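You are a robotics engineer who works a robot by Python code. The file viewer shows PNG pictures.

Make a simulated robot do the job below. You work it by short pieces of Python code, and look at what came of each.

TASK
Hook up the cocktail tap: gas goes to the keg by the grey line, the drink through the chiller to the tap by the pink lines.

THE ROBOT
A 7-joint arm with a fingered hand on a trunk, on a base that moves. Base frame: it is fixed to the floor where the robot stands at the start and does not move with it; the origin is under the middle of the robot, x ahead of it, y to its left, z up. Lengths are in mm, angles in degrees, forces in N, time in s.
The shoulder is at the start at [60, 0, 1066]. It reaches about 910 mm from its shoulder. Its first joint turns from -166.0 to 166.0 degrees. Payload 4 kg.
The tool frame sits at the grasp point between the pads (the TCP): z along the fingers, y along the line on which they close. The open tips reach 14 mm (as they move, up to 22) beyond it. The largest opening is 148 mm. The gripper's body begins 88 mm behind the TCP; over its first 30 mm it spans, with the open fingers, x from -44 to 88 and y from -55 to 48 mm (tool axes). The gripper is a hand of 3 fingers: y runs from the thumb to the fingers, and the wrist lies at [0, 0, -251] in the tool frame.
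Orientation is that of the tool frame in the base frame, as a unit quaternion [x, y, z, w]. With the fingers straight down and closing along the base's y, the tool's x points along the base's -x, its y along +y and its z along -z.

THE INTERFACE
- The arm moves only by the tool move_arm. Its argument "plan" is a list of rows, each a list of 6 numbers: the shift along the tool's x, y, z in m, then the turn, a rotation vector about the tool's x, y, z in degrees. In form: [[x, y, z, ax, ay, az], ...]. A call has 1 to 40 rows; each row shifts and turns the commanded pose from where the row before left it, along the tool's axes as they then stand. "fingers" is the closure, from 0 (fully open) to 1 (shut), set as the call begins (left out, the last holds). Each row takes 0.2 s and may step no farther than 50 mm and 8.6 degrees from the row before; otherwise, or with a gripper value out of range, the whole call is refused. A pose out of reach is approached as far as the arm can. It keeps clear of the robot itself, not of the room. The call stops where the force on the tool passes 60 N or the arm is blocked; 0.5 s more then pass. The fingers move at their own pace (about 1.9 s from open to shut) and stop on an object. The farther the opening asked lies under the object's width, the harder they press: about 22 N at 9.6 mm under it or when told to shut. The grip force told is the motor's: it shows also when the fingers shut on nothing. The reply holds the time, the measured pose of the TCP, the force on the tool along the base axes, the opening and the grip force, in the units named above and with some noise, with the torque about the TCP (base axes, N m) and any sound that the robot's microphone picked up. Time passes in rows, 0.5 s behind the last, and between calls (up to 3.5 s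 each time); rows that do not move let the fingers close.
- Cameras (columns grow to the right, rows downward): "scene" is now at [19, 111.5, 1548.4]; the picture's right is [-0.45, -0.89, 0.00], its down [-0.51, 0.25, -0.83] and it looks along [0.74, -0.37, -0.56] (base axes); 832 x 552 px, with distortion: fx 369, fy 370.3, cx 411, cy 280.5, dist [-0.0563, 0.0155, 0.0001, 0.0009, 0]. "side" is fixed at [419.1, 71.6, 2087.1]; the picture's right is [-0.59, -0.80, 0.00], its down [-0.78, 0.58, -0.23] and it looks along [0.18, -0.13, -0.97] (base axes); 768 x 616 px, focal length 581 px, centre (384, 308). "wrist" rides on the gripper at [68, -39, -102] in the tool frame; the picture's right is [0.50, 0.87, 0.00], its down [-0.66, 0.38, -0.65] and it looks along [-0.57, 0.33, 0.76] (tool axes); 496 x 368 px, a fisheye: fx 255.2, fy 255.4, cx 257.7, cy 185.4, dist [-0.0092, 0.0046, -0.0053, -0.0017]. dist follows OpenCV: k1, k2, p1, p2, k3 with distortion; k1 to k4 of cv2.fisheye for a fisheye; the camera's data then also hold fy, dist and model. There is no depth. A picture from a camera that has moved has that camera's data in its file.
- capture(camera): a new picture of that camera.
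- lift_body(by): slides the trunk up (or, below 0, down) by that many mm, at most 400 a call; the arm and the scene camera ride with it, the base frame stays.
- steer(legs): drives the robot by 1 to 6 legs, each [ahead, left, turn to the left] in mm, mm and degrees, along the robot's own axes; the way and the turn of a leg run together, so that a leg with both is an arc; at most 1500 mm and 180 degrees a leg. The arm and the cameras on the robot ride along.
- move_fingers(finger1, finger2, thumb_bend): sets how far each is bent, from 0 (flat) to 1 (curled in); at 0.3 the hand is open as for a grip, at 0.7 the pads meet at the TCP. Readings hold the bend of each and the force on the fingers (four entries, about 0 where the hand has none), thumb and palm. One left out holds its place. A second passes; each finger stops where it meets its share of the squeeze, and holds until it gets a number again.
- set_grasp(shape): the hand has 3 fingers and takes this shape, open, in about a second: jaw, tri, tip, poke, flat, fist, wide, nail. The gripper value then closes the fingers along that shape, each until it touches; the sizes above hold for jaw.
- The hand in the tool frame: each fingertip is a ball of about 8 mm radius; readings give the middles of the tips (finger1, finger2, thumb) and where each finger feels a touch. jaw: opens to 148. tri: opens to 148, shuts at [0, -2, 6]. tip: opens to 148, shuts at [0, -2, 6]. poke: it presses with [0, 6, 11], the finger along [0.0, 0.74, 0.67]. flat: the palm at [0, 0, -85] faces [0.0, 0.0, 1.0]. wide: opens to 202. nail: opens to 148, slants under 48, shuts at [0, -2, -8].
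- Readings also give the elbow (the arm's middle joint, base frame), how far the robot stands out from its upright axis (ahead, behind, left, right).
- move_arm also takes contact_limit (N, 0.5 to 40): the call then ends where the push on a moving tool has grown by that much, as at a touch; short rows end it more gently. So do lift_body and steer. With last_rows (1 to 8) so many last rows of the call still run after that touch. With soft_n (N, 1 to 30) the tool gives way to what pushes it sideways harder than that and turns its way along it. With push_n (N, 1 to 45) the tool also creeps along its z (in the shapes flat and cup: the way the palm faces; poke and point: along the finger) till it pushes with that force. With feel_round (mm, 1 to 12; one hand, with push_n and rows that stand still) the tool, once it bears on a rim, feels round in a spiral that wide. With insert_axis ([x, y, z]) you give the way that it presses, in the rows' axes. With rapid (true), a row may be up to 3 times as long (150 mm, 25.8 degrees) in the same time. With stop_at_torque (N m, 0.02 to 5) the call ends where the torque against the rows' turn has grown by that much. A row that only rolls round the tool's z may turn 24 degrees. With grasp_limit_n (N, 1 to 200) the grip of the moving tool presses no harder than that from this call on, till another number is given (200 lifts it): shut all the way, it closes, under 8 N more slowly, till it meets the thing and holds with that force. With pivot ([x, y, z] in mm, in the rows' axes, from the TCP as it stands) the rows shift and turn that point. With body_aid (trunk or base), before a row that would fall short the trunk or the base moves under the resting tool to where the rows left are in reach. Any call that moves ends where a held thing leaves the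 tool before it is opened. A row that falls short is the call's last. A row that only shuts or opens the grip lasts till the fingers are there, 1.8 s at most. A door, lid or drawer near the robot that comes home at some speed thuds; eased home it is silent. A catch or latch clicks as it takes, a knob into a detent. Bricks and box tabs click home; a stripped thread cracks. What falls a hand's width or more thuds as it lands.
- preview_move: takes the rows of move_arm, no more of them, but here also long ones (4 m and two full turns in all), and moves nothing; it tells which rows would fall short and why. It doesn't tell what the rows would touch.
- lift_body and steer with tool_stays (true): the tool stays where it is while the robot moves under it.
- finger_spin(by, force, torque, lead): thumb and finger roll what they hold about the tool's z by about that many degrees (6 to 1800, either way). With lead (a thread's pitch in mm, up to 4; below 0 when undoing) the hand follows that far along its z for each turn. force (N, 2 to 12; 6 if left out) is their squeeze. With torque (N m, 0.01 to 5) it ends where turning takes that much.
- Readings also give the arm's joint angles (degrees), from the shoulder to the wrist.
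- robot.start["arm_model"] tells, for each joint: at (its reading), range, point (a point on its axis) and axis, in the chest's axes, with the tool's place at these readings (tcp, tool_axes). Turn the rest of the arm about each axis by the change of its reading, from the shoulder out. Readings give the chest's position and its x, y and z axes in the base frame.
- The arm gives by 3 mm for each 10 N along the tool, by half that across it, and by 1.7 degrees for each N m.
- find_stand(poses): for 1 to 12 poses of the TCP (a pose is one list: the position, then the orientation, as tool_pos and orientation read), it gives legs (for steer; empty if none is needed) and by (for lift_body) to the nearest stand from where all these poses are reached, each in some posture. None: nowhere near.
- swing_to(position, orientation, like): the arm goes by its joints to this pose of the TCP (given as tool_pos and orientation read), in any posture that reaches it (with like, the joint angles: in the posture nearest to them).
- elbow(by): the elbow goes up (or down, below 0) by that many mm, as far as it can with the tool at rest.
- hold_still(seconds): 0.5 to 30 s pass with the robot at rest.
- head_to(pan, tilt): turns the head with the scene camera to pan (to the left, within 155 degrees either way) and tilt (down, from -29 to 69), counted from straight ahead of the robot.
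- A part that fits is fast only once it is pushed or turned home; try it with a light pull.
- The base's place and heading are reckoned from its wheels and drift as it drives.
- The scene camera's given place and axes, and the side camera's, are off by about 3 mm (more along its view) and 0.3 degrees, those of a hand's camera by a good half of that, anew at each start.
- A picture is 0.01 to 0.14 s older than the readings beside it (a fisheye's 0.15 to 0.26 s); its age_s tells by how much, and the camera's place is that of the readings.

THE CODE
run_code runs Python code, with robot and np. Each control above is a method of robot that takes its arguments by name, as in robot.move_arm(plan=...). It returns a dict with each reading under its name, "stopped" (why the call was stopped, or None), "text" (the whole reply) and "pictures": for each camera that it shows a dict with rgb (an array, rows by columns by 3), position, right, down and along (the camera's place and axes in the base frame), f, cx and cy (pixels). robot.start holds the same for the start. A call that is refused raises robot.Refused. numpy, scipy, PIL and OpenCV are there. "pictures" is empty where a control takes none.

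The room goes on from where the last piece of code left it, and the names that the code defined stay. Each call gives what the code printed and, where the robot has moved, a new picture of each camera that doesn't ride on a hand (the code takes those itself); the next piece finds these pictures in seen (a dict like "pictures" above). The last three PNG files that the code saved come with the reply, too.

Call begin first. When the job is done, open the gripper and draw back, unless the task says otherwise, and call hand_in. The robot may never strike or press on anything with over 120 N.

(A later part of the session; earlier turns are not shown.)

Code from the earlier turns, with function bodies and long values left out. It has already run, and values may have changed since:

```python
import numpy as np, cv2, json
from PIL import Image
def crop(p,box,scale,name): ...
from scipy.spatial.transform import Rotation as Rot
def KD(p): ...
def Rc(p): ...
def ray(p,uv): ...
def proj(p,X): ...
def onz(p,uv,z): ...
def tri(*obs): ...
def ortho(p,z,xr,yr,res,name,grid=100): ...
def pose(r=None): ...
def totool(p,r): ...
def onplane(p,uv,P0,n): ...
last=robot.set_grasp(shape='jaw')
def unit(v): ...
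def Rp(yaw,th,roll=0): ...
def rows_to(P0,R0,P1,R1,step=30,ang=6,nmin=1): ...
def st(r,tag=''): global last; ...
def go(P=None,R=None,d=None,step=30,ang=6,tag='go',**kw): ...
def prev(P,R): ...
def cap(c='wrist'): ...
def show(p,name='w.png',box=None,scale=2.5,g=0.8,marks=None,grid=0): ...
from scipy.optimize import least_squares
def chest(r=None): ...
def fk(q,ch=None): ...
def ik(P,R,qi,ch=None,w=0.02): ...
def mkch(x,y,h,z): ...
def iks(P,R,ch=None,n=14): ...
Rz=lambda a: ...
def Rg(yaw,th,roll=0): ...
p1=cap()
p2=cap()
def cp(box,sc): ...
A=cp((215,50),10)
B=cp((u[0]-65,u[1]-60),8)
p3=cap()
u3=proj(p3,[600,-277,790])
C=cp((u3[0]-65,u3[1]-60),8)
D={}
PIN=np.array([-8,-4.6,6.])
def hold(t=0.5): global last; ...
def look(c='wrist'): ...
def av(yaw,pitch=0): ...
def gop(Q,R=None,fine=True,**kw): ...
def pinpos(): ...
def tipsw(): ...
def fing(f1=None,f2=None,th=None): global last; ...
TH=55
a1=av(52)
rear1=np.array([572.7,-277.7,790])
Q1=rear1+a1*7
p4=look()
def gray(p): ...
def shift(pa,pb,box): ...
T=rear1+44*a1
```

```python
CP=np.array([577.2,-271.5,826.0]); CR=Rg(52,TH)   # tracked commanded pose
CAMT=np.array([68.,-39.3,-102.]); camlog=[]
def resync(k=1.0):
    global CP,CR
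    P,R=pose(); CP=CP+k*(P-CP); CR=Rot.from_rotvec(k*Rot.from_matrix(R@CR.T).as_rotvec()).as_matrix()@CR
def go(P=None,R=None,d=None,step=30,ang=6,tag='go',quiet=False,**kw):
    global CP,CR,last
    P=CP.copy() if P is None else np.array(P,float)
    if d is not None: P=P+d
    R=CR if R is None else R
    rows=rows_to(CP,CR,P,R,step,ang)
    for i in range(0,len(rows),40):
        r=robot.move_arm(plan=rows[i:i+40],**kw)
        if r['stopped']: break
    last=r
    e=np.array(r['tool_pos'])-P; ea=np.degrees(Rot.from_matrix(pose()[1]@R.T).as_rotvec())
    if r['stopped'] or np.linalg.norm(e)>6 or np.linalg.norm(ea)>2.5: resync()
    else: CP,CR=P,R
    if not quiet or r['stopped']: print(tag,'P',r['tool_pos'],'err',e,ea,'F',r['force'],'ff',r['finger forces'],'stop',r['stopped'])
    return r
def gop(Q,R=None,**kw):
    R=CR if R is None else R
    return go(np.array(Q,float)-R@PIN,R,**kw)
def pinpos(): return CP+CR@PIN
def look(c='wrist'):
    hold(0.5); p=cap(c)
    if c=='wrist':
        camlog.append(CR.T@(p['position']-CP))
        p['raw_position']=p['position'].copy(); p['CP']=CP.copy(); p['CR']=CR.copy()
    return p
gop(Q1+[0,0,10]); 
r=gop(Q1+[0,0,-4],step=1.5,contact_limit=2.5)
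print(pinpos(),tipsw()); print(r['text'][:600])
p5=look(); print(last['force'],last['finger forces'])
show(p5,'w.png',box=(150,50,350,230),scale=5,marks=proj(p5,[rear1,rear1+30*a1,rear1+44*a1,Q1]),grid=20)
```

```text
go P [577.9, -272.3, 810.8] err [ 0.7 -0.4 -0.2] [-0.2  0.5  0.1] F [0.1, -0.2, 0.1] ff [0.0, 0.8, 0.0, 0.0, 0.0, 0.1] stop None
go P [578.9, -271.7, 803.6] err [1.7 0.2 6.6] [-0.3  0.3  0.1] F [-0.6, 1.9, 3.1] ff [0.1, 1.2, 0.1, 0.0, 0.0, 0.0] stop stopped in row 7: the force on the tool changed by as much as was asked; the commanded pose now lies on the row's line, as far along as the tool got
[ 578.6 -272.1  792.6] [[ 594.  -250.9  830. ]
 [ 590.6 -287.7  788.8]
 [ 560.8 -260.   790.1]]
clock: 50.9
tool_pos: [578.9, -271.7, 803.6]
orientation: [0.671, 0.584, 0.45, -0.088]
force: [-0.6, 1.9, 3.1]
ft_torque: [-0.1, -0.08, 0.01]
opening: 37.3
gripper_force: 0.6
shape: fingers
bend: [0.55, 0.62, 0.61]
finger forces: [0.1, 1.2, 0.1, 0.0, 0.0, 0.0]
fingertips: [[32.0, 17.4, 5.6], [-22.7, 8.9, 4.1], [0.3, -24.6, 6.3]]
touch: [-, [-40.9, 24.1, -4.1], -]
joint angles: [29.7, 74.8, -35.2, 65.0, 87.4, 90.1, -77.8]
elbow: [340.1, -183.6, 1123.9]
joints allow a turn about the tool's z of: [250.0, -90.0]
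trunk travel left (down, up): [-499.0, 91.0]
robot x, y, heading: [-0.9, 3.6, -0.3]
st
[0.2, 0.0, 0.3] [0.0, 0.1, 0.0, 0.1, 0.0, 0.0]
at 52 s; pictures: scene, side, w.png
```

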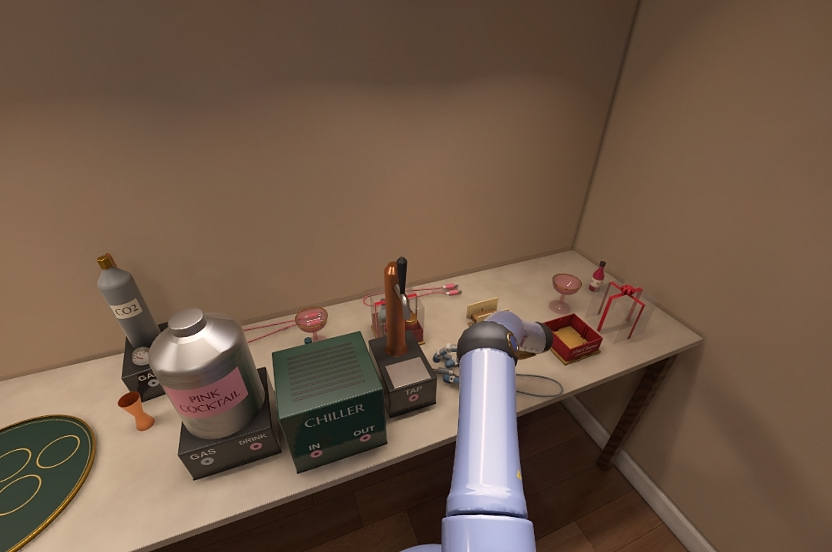

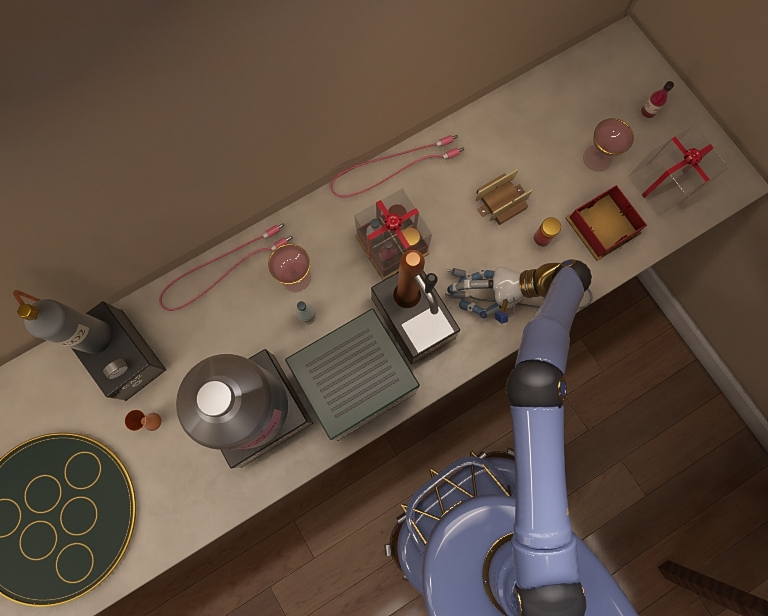

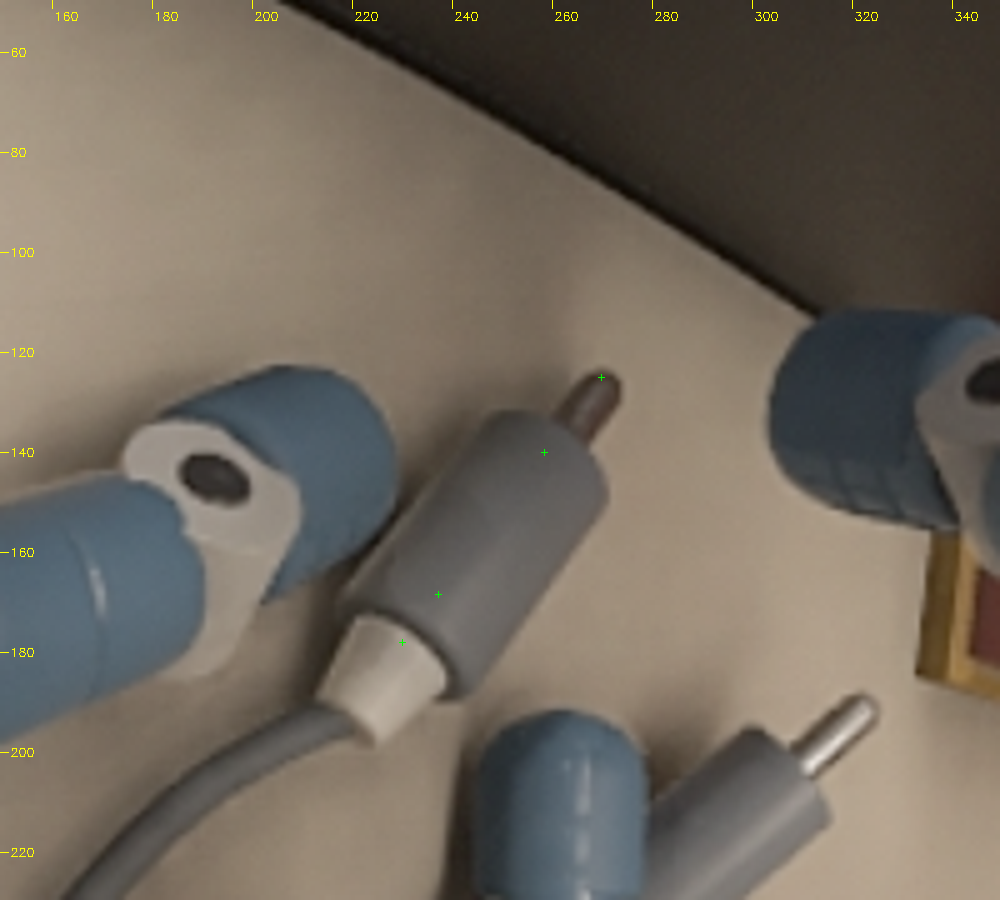

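```python
hold(); print(last['fingertips'],last['touch'] if 'touch' in last else None,last['tool_pos']); resync(0.5)
for b in [0.63,0.645,0.66]:
    fing(None,b,b); print(last.get('touch'),tipsw()[1:])
p6=look()
show(p6,'w.png',box=(150,50,350,260),scale=5,grid=20)
```

```text
[[32.0, 17.4, 5.6], [-22.0, 13.3, 5.1], [0.3, -24.6, 6.3]] None [578.4, -272.7, 802.7]
fing [0.55, 0.63, 0.63] [[32.0, 17.4, 5.6], [-18.8, 11.2, 5.8], [-0.3, -21.5, 5.7]] ff [0.1, 0.0, 0.0, 0.0, 0.1, 0.0] grip 0.0 F [-0.1, 0.0, 0.3]
None [[ 592.5 -285.5  790.5]
 [ 562.7 -262.6  790.4]]
fing [0.55, 0.64, 0.64] [[32.0, 17.4, 5.6], [-17.4, 10.6, 5.5], [-0.6, -19.1, 6.1]] ff [0.1, 0.0, 0.0, 0.0, 0.1, 0.1] grip 0.1 F [-0.2, 0.0, -1.0]
None [[ 591.7 -284.5  791.4]
 [ 565.  -263.2  790.9]]
fing [0.55, 0.65, 0.67] [[32.0, 17.4, 5.6], [-13.2, 9.3, 6.7], [0.4, -16.0, 6.4]] ff [0.1, 6.6, 0.0, 0.1, 6.6, 0.1] grip 6.6 F [0.3, 0.8, 0.2]
[None, [-12.3, 3.3, 8.0], [-3.4, -12.6, 8.0]] [[ 590.8 -280.3  793. ]
 [ 567.8 -263.2  792.6]]
at 57 s; pictures: scene, side, w.png
```

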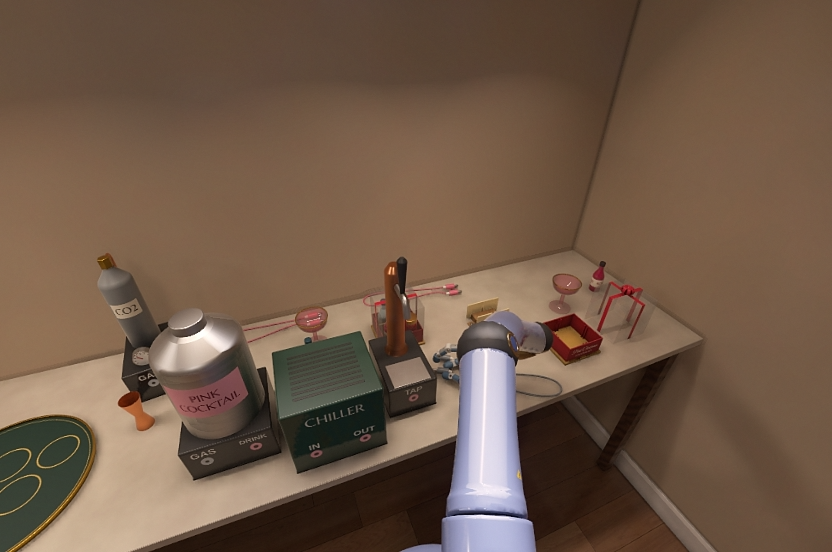

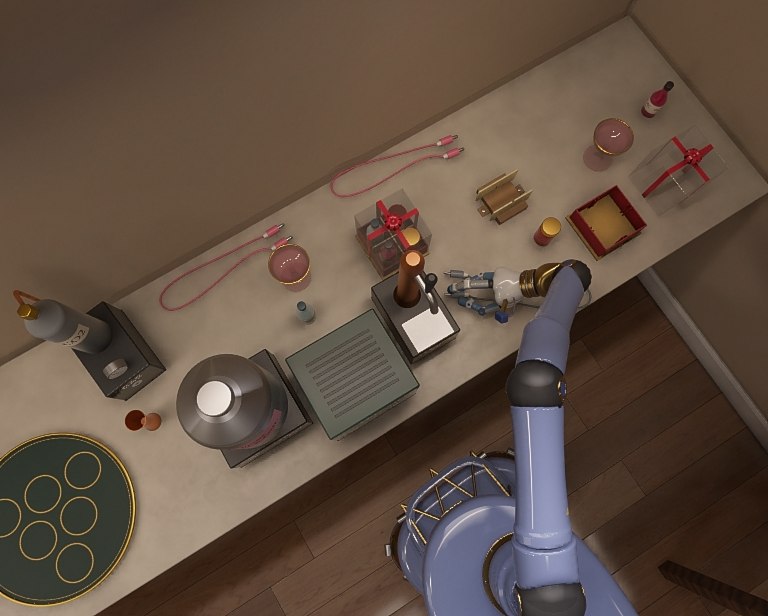

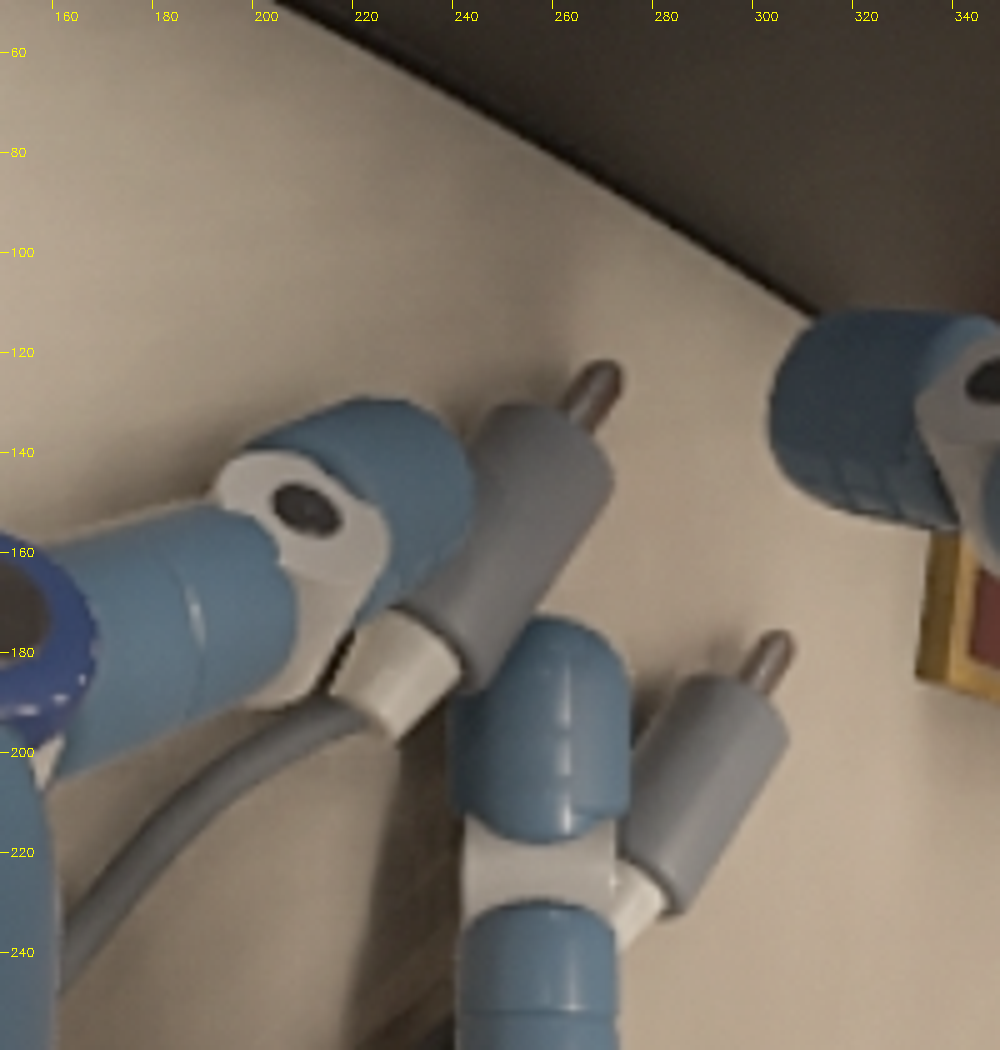

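```python
fing(None,0.68,0.68); print(last.get('touch'))
p7=look()
go(d=[0,0,25],step=6); print(last['fingertips'],last.get('touch'))
p8=look()
bx=(190,100,320,230)
Image.fromarray(np.hstack([show(p,None,box=bx,scale=5,grid=20) for p in (p7,p8)])).save('w.png')
```

```text
fing [0.55, 0.61, 0.69] [[32.0, 17.4, 5.6], [-19.5, 10.4, 10.1], [-0.1, -7.1, 5.1]] ff [0.0, 13.2, 0.0, 0.1, 11.1, 0.1] grip 12.0 F [0.3, 0.4, 2.3]
[None, [-17.6, 6.4, 10.3], [-4.2, -5.6, 7.5]]
go P [577.7, -271.6, 828.6] err [-0.9  0.6  0.4] [ 0.1  0.2 -0.1] F [-1.3, -0.4, -1.0] ff [0.1, 0.1, 0.1, 0.0, 0.0, 0.0] stop stopped in row 5: the held thing left the tool; the commanded pose is now the measured one
[[32.0, 17.4, 5.6], [-12.5, -7.3, 5.0], [0.3, -5.9, 3.2]] None
at 61 s; pictures: scene, side, w.png
```

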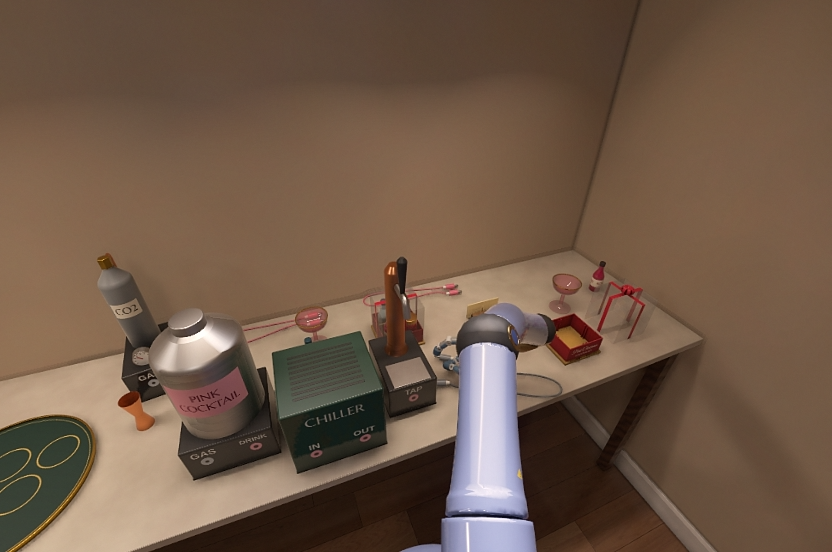

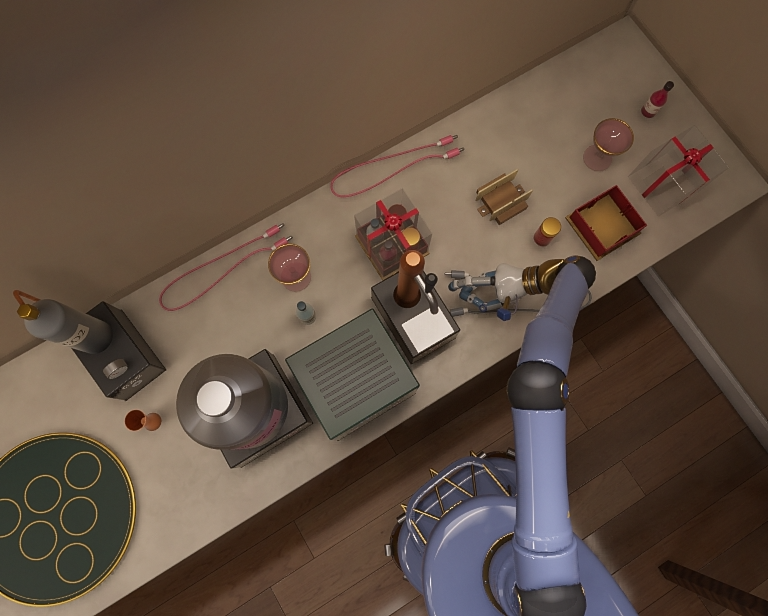

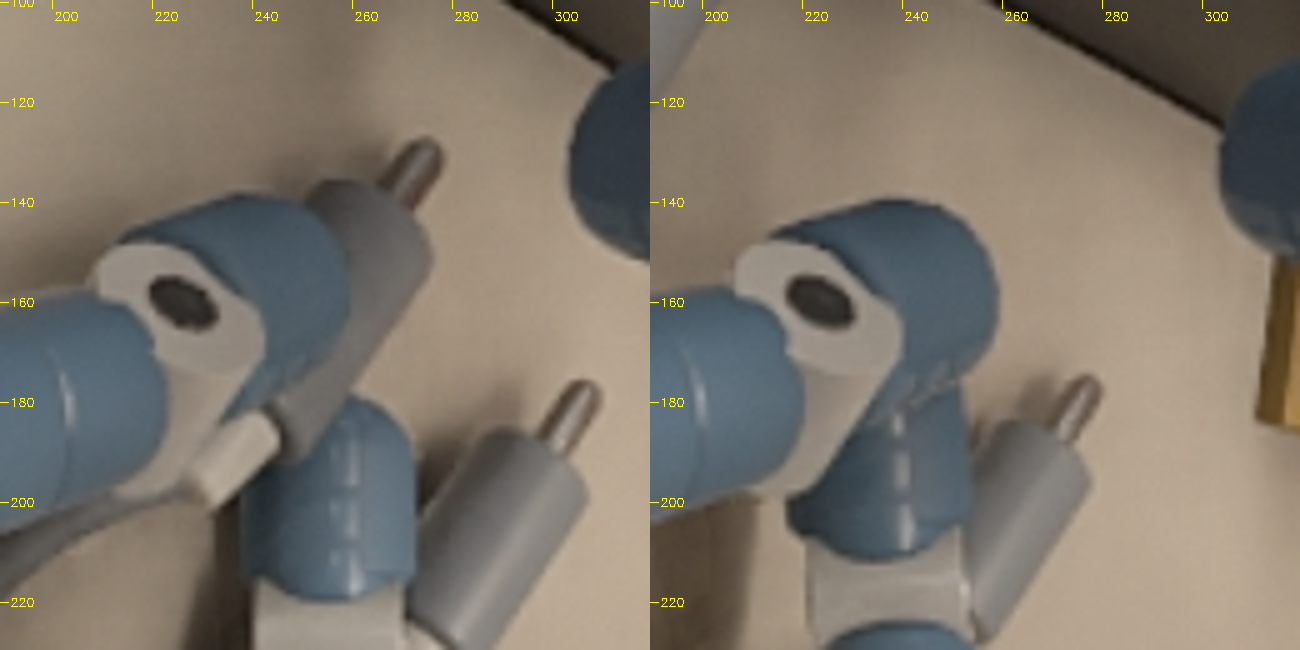

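```python
fing(0.55,0.6,0.6)
gop([540,-290,860])
p9=look()
show(p9,'w.png',box=(150,20,380,240),scale=4.5,grid=20)
```

```text
fing [0.55, 0.6, 0.6] [[32.0, 17.4, 5.6], [-22.6, 13.2, 6.0], [-0.6, -26.1, 6.4]] ff [0.0, 0.0, 0.0, 0.0, 0.0, 0.1] grip 0.1 F [1.5, 1.1, -0.4]
go P [541.1, -290.2, 870.0] err [ 0.8 -0.5 -1. ] [-0.1 -0.1 -0.1] F [0.2, -0.2, 0.2] ff [0.1, 0.0, 0.0, 0.0, 0.0, 0.1] stop None
at 64 s; pictures: scene, side, w.png
```

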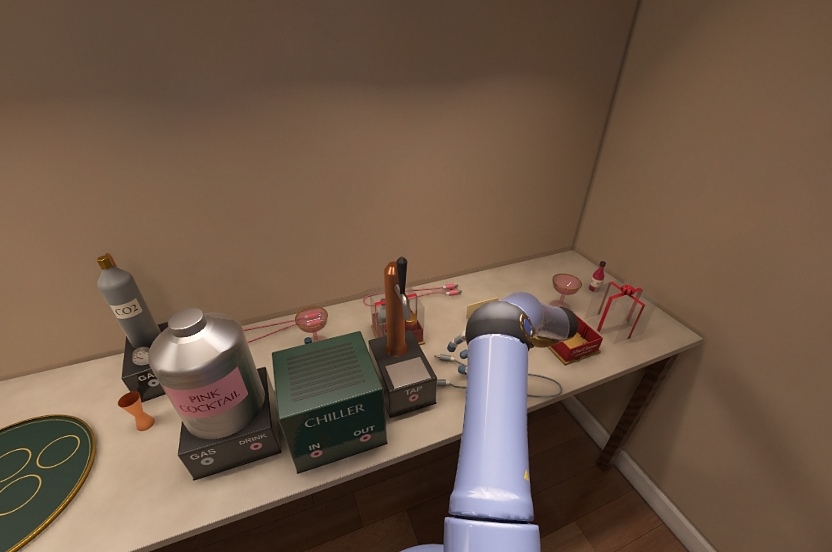

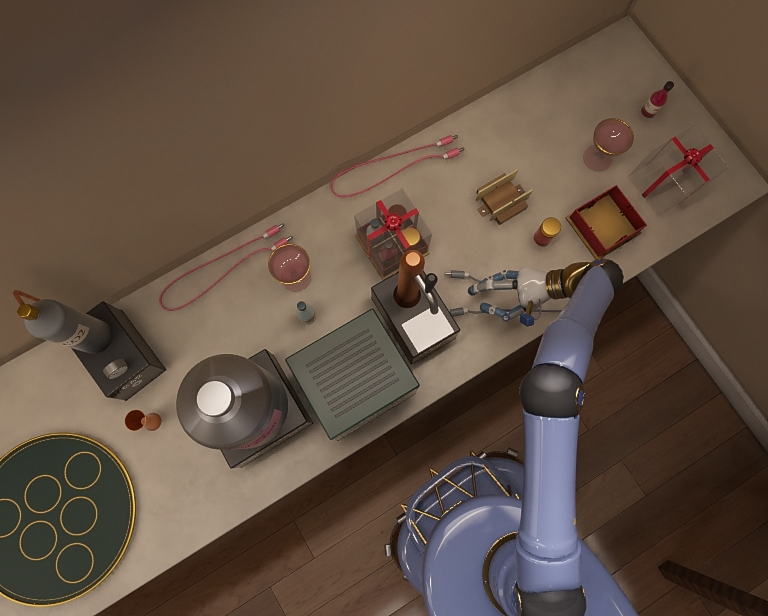

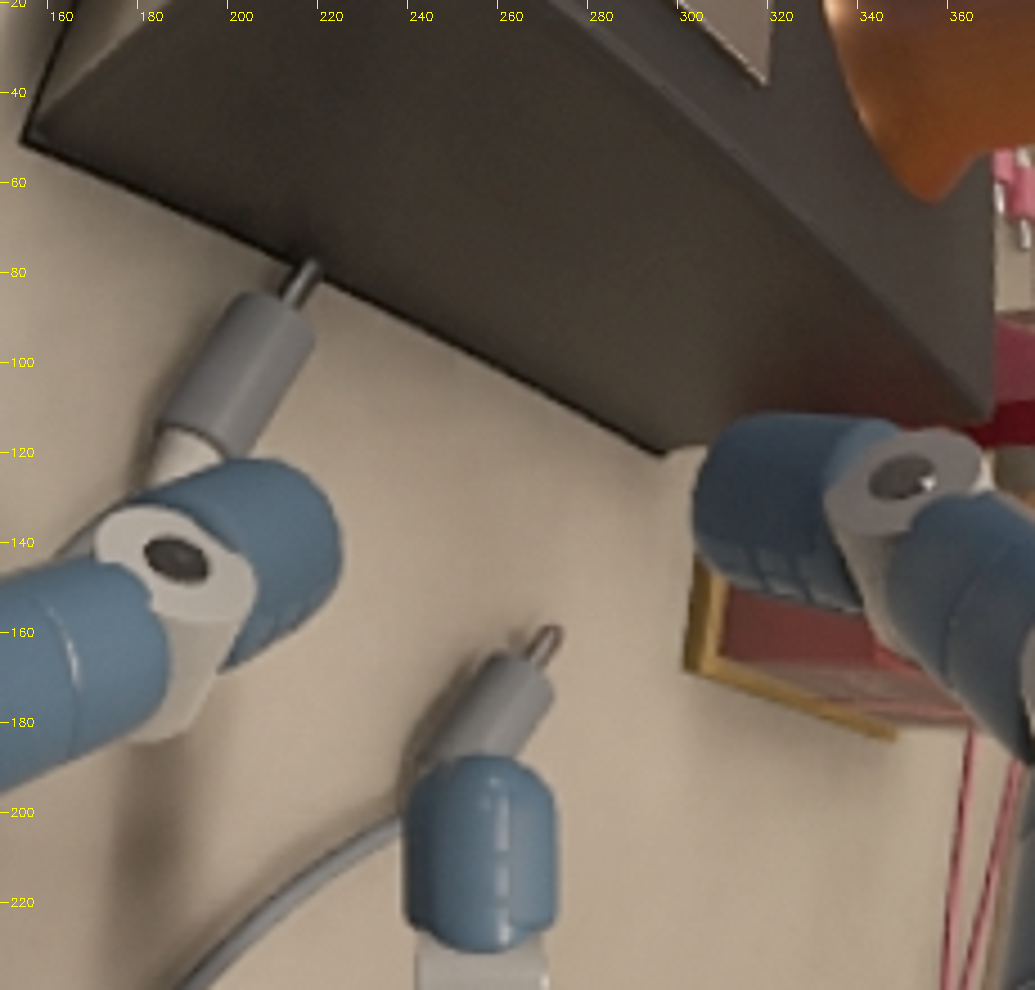

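```python
from scipy.ndimage import map_coordinates, gaussian_filter
DIM=dict(L=30.,R=8.,r=2.75,T=16.)
def plug_outline(p,X,a,dim=None):
    d=dim or DIM; L,R,r,T=d['L'],d['R'],d['r'],d['T']
    o=np.array(p['position']); v=X+a*20-o; n=unit(np.cross(a,v)); m=np.cross(n,a)  # m: away from camera, normal to a
    if m@v<0: m=-m
    dist=abs(m@v); pts=[];nr=[]
    sg=1 if a@v>0 else -1
    for s_ in (1,-1):
        e=s_*n*np.sqrt(1-(R/dist)**2)-m*R/dist
        for t in np.linspace(2.5,L-2.5,12): pts.append(X+a*t+R*e); nr.append(s_*n)
        for t in np.linspace(L+7,L+T-r,5): pts.append(X+a*t+r*s_*n); nr.append(s_*n)
    vt=unit(X+a*(L+T-r)-o); ap=unit(a-vt*(a@vt))
    for an in np.radians([-60,-40,-20,0,20,40,60]):
        e=ap*np.cos(an)+n*np.sin(an); pts.append(X+a*(L+T-r)+r*e); nr.append(e)
    for an in np.radians([-62,-50,-38,38,50,62]):
        e=-sg*m*np.cos(an)+n*np.sin(an); pts.append(X+a*(L-0.4)+(R-0.4)*e); nr.append(unit(e+a))
    return np.array(pts),np.array(nr)
def edges(p,U,N,w):
    if 'sm' not in p: p['sm']=gaussian_filter(np.sqrt(p['rgb'].astype(float)+5),(0.5,0.5,0))
    ts=np.arange(-w-.5,w+.51,0.25); S=U[:,None,:]+ts[None,:,None]*N[:,None,:]
    V=np.stack([map_coordinates(p['sm'][...,c],[S[...,1],S[...,0]],order=3,mode='nearest') for c in range(3)],-1)
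    G=np.linalg.norm(V[:,4:]-V[:,:-4],axis=-1); tt=ts[2:-2]
    k=np.argmax(G*np.exp(-0.5*(tt/(1.2*w))**2),1); g=G[np.arange(len(k)),k]
    return U+tt[k][:,None]*N, g*(k>0)*(k<len(tt)-1)
def fingermask(p,U):
    c=np.stack([map_coordinates(p['rgb'][...,i].astype(float),[U[:,1],U[:,0]],order=1,mode='nearest') for i in range(3)],1)
    return c[:,2]>c[:,0]*1.18+3
def fit_generic(ps,outline,x0,prior,ws=(4,2.5,1.5,1.5)):
    x=np.array(x0,float)
    for w in ws:
        dat=[]
        for p in ps:
            P,Nn=outline(p,x); U=proj(p,P); N=proj(p,P+0.3*Nn)-U; N/=np.linalg.norm(N,axis=1)[:,None]
            E,g=edges(p,U,N,w); wt=np.clip(g/0.9,0,1)*~(fingermask(p,U-1.5*N)|fingermask(p,U))
            dat.append((E,N,wt))
        def f(x):
            return np.r_[np.concatenate([wt*((proj(p,outline(p,x)[0])-E)*N).sum(1) for p,(E,N,wt) in zip(ps,dat)]),prior(x)]
        o=least_squares(f,x,loss='soft_l1',f_scale=0.3); x=o.x
    return x,np.median(np.abs(o.fun))
def fit_table(p,rear,yaw,z=790.):
    x,e=fit_generic([p],lambda p,x:plug_outline(p,np.r_[x[:2],z],av(x[2])),[rear[0],rear[1],yaw],lambda x:[])
    return np.r_[x[:2],z],x[2],e
def ov(p,X,a,name='w.png',half=55,scale=8):
    c=proj(p,X+a*20); return show(p,name,box=(c[0]-half,c[1]-half,c[0]+half,c[1]+half),scale=scale,marks=proj(p,plug_outline(p,X,a)[0]),grid=10)
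for p in (p2,p3,p5):
    x,e=fit_generic([p],lambda p,x:plug_outline(p,np.r_[x[:2],790],av(x[2]),dict(L=30,R=x[3],r=x[4],T=x[5])),[572.7,-277.7,52,8,2.75,16],lambda x:[]); print(x.round(2).tolist(),e)
X,y,e=fit_table(p5,rear1,52); ov(p5,X,av(y),'a.png')
gop([585,-310,835]); p10=look(); show(p10,'w.png',box=(150,20,380,240),scale=4.5,grid=20)
```

```text
[573.34, -276.84, 51.78, 8.97, 2.81, 15.5] 0.03887733908317735
[572.58, -277.7, 51.29, 8.86, 1.63, 15.7] 0.22706787249514176
[572.49, -278.62, 51.01, 8.94, 2.78, 15.89] 0.02384899348007639
go P [587.3, -309.7, 843.0] err [ 2. -0. -3.] [ 0.  -0.1  0.1] F [-0.3, -0.2, 0.1] ff [0.0, 0.0, 0.0, 0.0, 0.0, 0.0] stop None
at 66 s; pictures: scene, side, a.png, w.png
```

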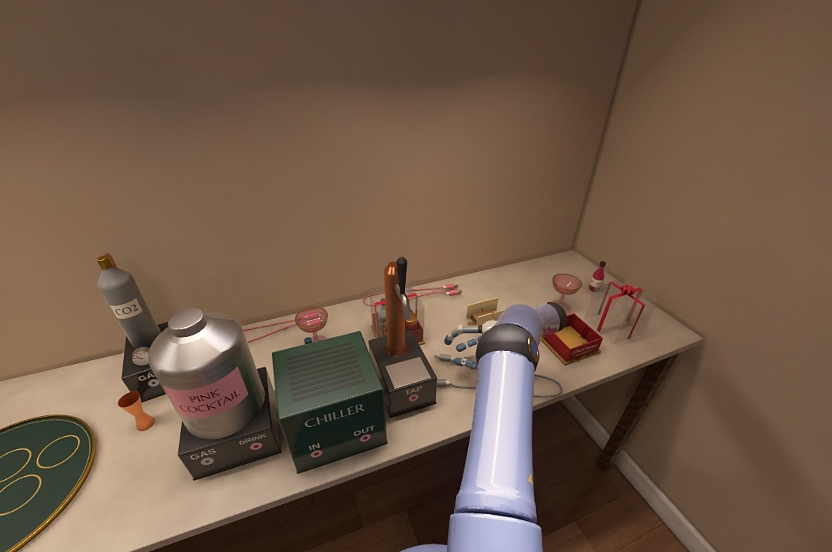

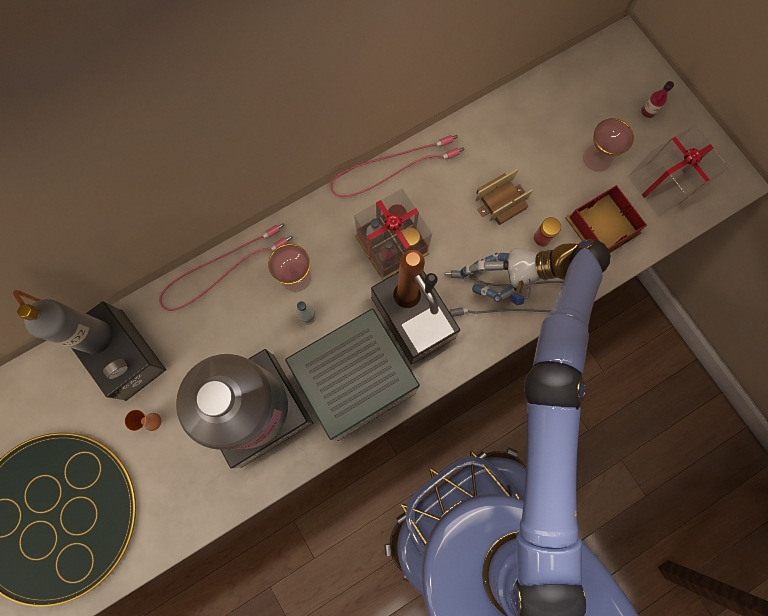

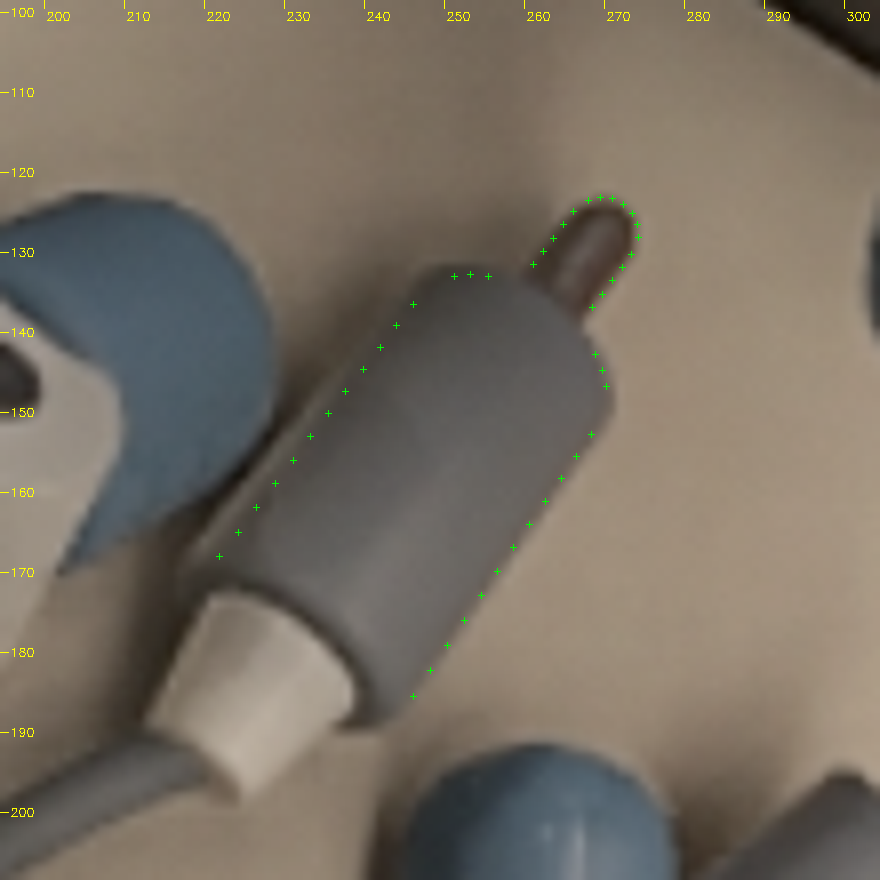

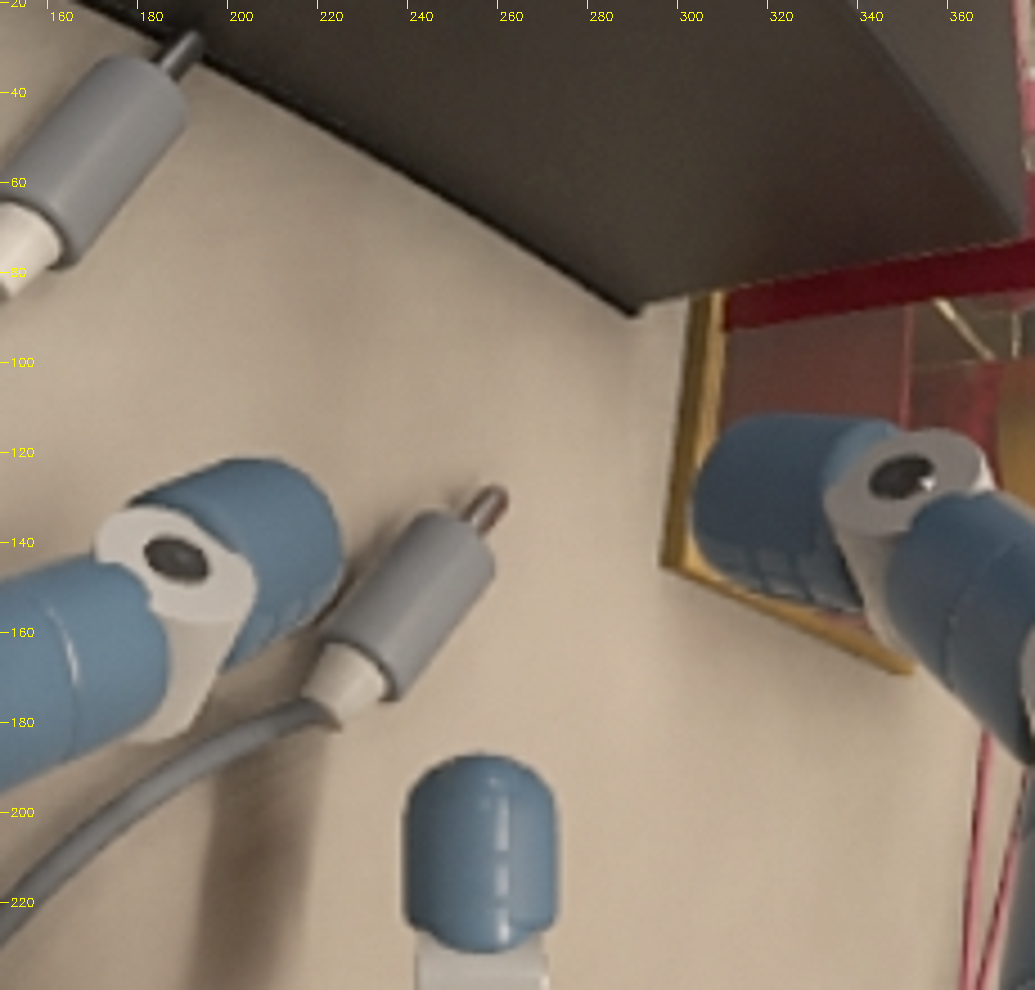

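```python
DIM=dict(L=30.,R=9.,r=2.8,T=15.8)
def plug_from_clicks(p,tip,rear,z=790.):
    t=onz(p,tip,z); b=onz(p,rear,z); a=unit(t-b); y=np.degrees(np.arctan2(a[1],a[0]))
    X,y2,e=fit_table(p,t-43*a,y,z); print('click',t-43*a,round(y,1),'fit',X,round(y2,1),round(e,2)); return X,y2
W=cp((150,20),4.5)
X2,y2=plug_from_clicks(p10,W(492,500),W(352,675)); ov(p10,X2,av(y2),'a.png')
Q=X2+7*av(y2)
gop(Q+[0,0,22],Rg(y2,TH))
r=gop(Q+[0,0,-4],step=1.5,contact_limit=2.0); print(last.get('touch'),tipsw()[1:])
hold(); print(last['force'],last['finger forces'])
fing(None,0.628,0.628); print(last.get('touch'),tipsw()[1:])
r=go(d=[0,0,-6],step=0.8,contact_limit=2.0); print(last.get('touch'),tipsw()[1:],pinpos())
p11=look(); print(last['force'],last['finger forces'],last['fingertips']); ov(p11,X2,av(y2),'w.png')
```

```text
click [ 611.8 -306.6  790. ] 50.9 fit [ 611.6 -306.4  790. ] 50.2 0.03
go P [617.6, -301.5, 823.1] err [ 1.3 -0.8  0.1] [ 0.1 -0.   0.2] F [0.7, -0.2, -0.9] ff [0.1, 0.0, 0.0, 0.1, 0.0, 0.0] stop None
go P [617.3, -300.8, 802.9] err [ 1.  -0.1  5.9] [ 0.2 -0.2 -0. ] F [0.4, -0.9, 1.9] ff [0.1, 0.1, 0.0, 0.0, 1.6, 0.1] stop stopped in row 16: the force on the tool changed by as much as was asked; the commanded pose now lies on the row's line, as far along as the tool got
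[None, None, [-4.8, -27.5, 14.0]] [[ 633.2 -317.3  788.8]
 [ 598.6 -288.4  788.1]]
[0.1, -0.8, 1.4] [0.1, 0.0, 0.0, 0.0, 2.0, 0.0]
fing [0.55, 0.62, 0.63] [[32.0, 17.4, 5.6], [-20.2, 11.1, 6.8], [-0.3, -22.0, 6.2]] ff [0.0, 0.0, 0.0, 0.0, 0.1, 0.0] grip 0.1 F [0.5, 0.3, 0.5]
None [[ 633.1 -313.2  789.7]
 [ 603.3 -288.6  790.6]]
go P [616.4, -301.4, 800.8] err [-0.9 -0.6  3.9] [-0.   0.1  0.2] F [0.2, -0.7, 0.7] ff [0.2, 0.0, 0.1, 0.1, 1.9, 0.0] stop stopped in row 6: the force on the tool changed by as much as was asked; the commanded pose now lies on the row's line, as far along as the tool got
[None, None, [-4.9, -25.0, 14.6]] [[ 630.8 -314.9  787.1]
 [ 599.5 -290.3  789. ]] [ 616.2 -301.7  789.8]
[0.2, -0.9, 3.1] [0.0, 0.1, 0.0, 0.1, 3.2, 0.1] [[32.0, 17.4, 5.6], [-20.2, 11.1, 6.8], [-0.3, -23.3, 7.2]]
at 74 s; pictures: scene, side, a.png, w.png
```

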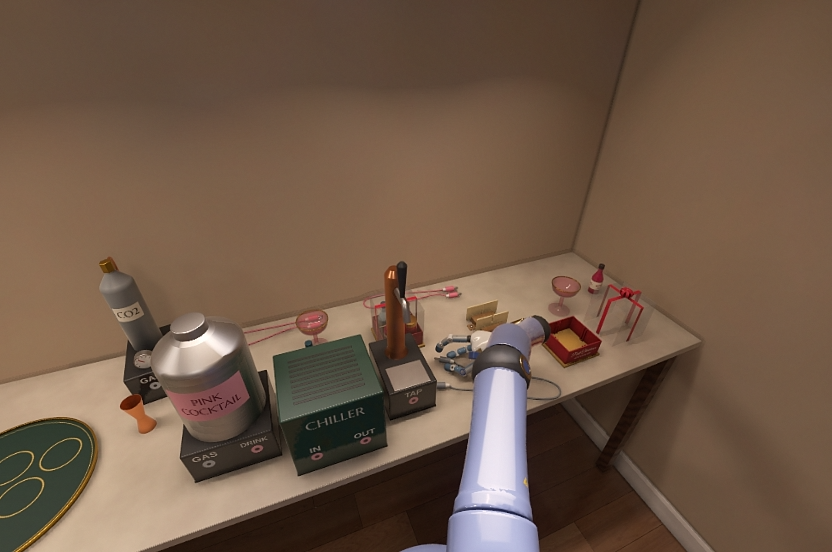

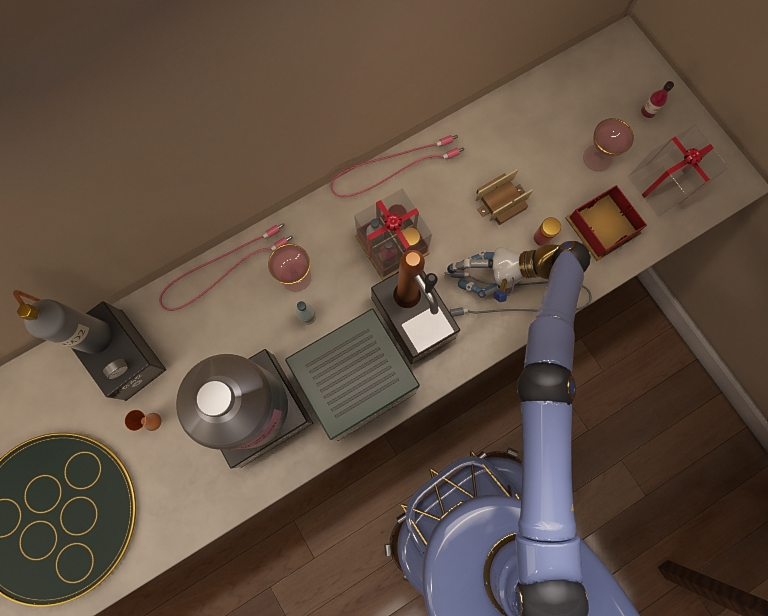

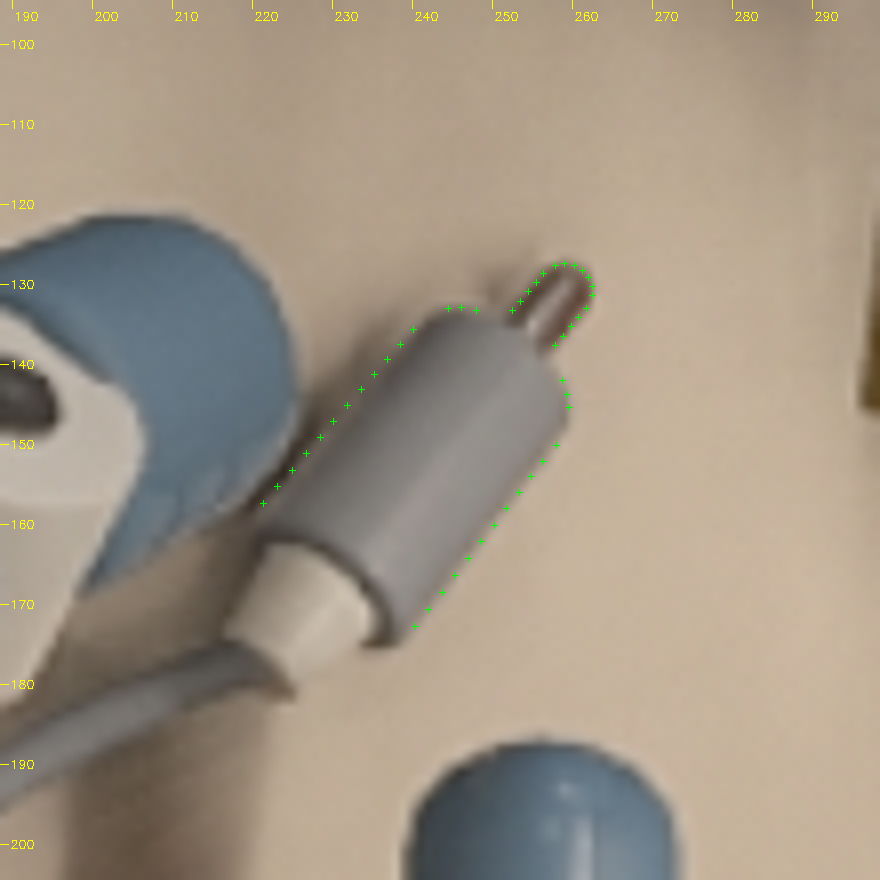

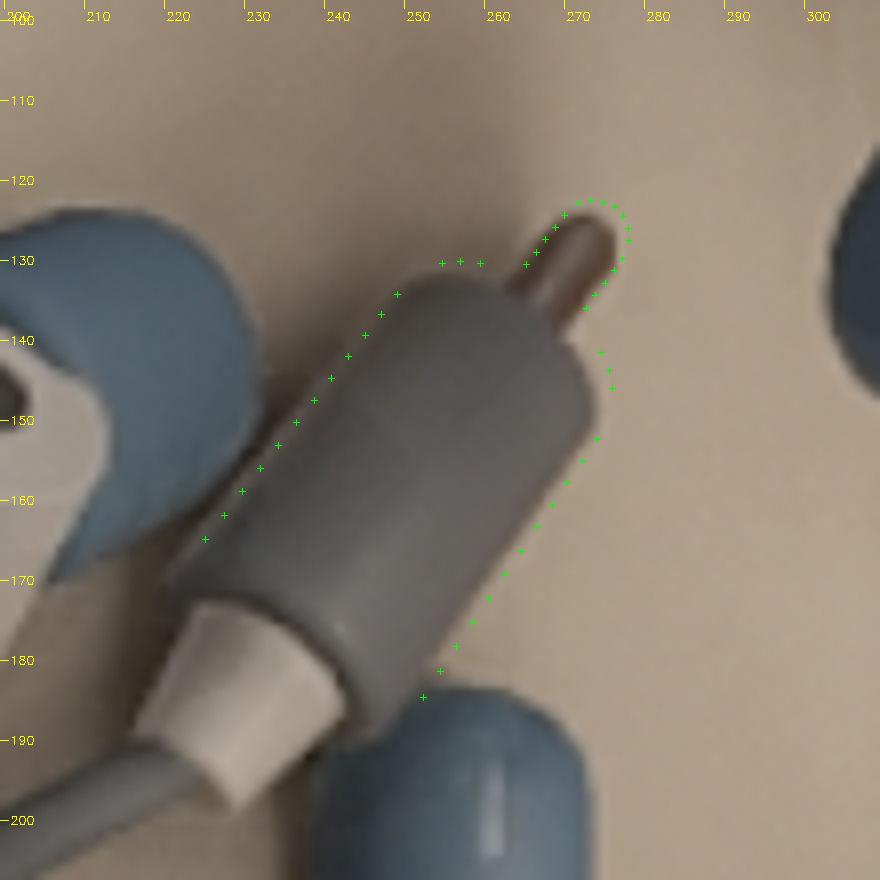

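```python
for b in [0.642,0.652]:
    fing(None,b,b); print(last.get('touch'))
p12=look()
go(d=[0,0,20],step=5); print(last['fingertips'],last.get('touch'))
p13=look(); hold(2); p14=look(); print(last['finger forces'],last['fingertips'])
bx=(200,110,300,220)
Image.fromarray(np.hstack([show(p,None,box=bx,scale=5,grid=20) for p in (p12,p13,p14)])).save('w.png')
```

```text
fing [0.55, 0.64, 0.64] [[32.0, 17.4, 5.6], [-15.9, 9.6, 5.9], [-0.4, -19.6, 6.2]] ff [0.0, 0.0, 0.0, 0.0, 0.2, 0.0] grip 0.3 F [-1.1, 0.1, 0.2]
None
fing [0.55, 0.65, 0.65] [[32.0, 17.4, 5.6], [-14.8, 9.3, 5.5], [-0.6, -17.2, 5.7]] ff [0.1, 3.0, 0.0, 0.0, 3.0, 0.1] grip 2.8 F [0.4, -0.2, 0.0]
[None, [-12.3, 4.3, 7.0], [-3.0, -11.2, 6.4]]
go P [616.4, -301.1, 822.5] err [0.  0.3 1.7] [-0.   0.1 -0.1] F [-1.3, -0.4, -1.7] ff [0.0, 2.9, 0.0, 0.1, 2.9, 0.1] stop None
[[32.0, 17.4, 5.6], [-14.8, 9.3, 5.5], [-0.6, -17.2, 5.7]] [None, [-11.7, 3.4, 7.2], [-2.8, -11.7, 6.1]]
[0.1, 3.0, 0.0, 0.0, 3.0, 0.0] [[32.0, 17.4, 5.6], [-14.8, 9.3, 5.5], [-0.6, -17.2, 5.7]]
at 82 s; pictures: scene, side, w.png
```

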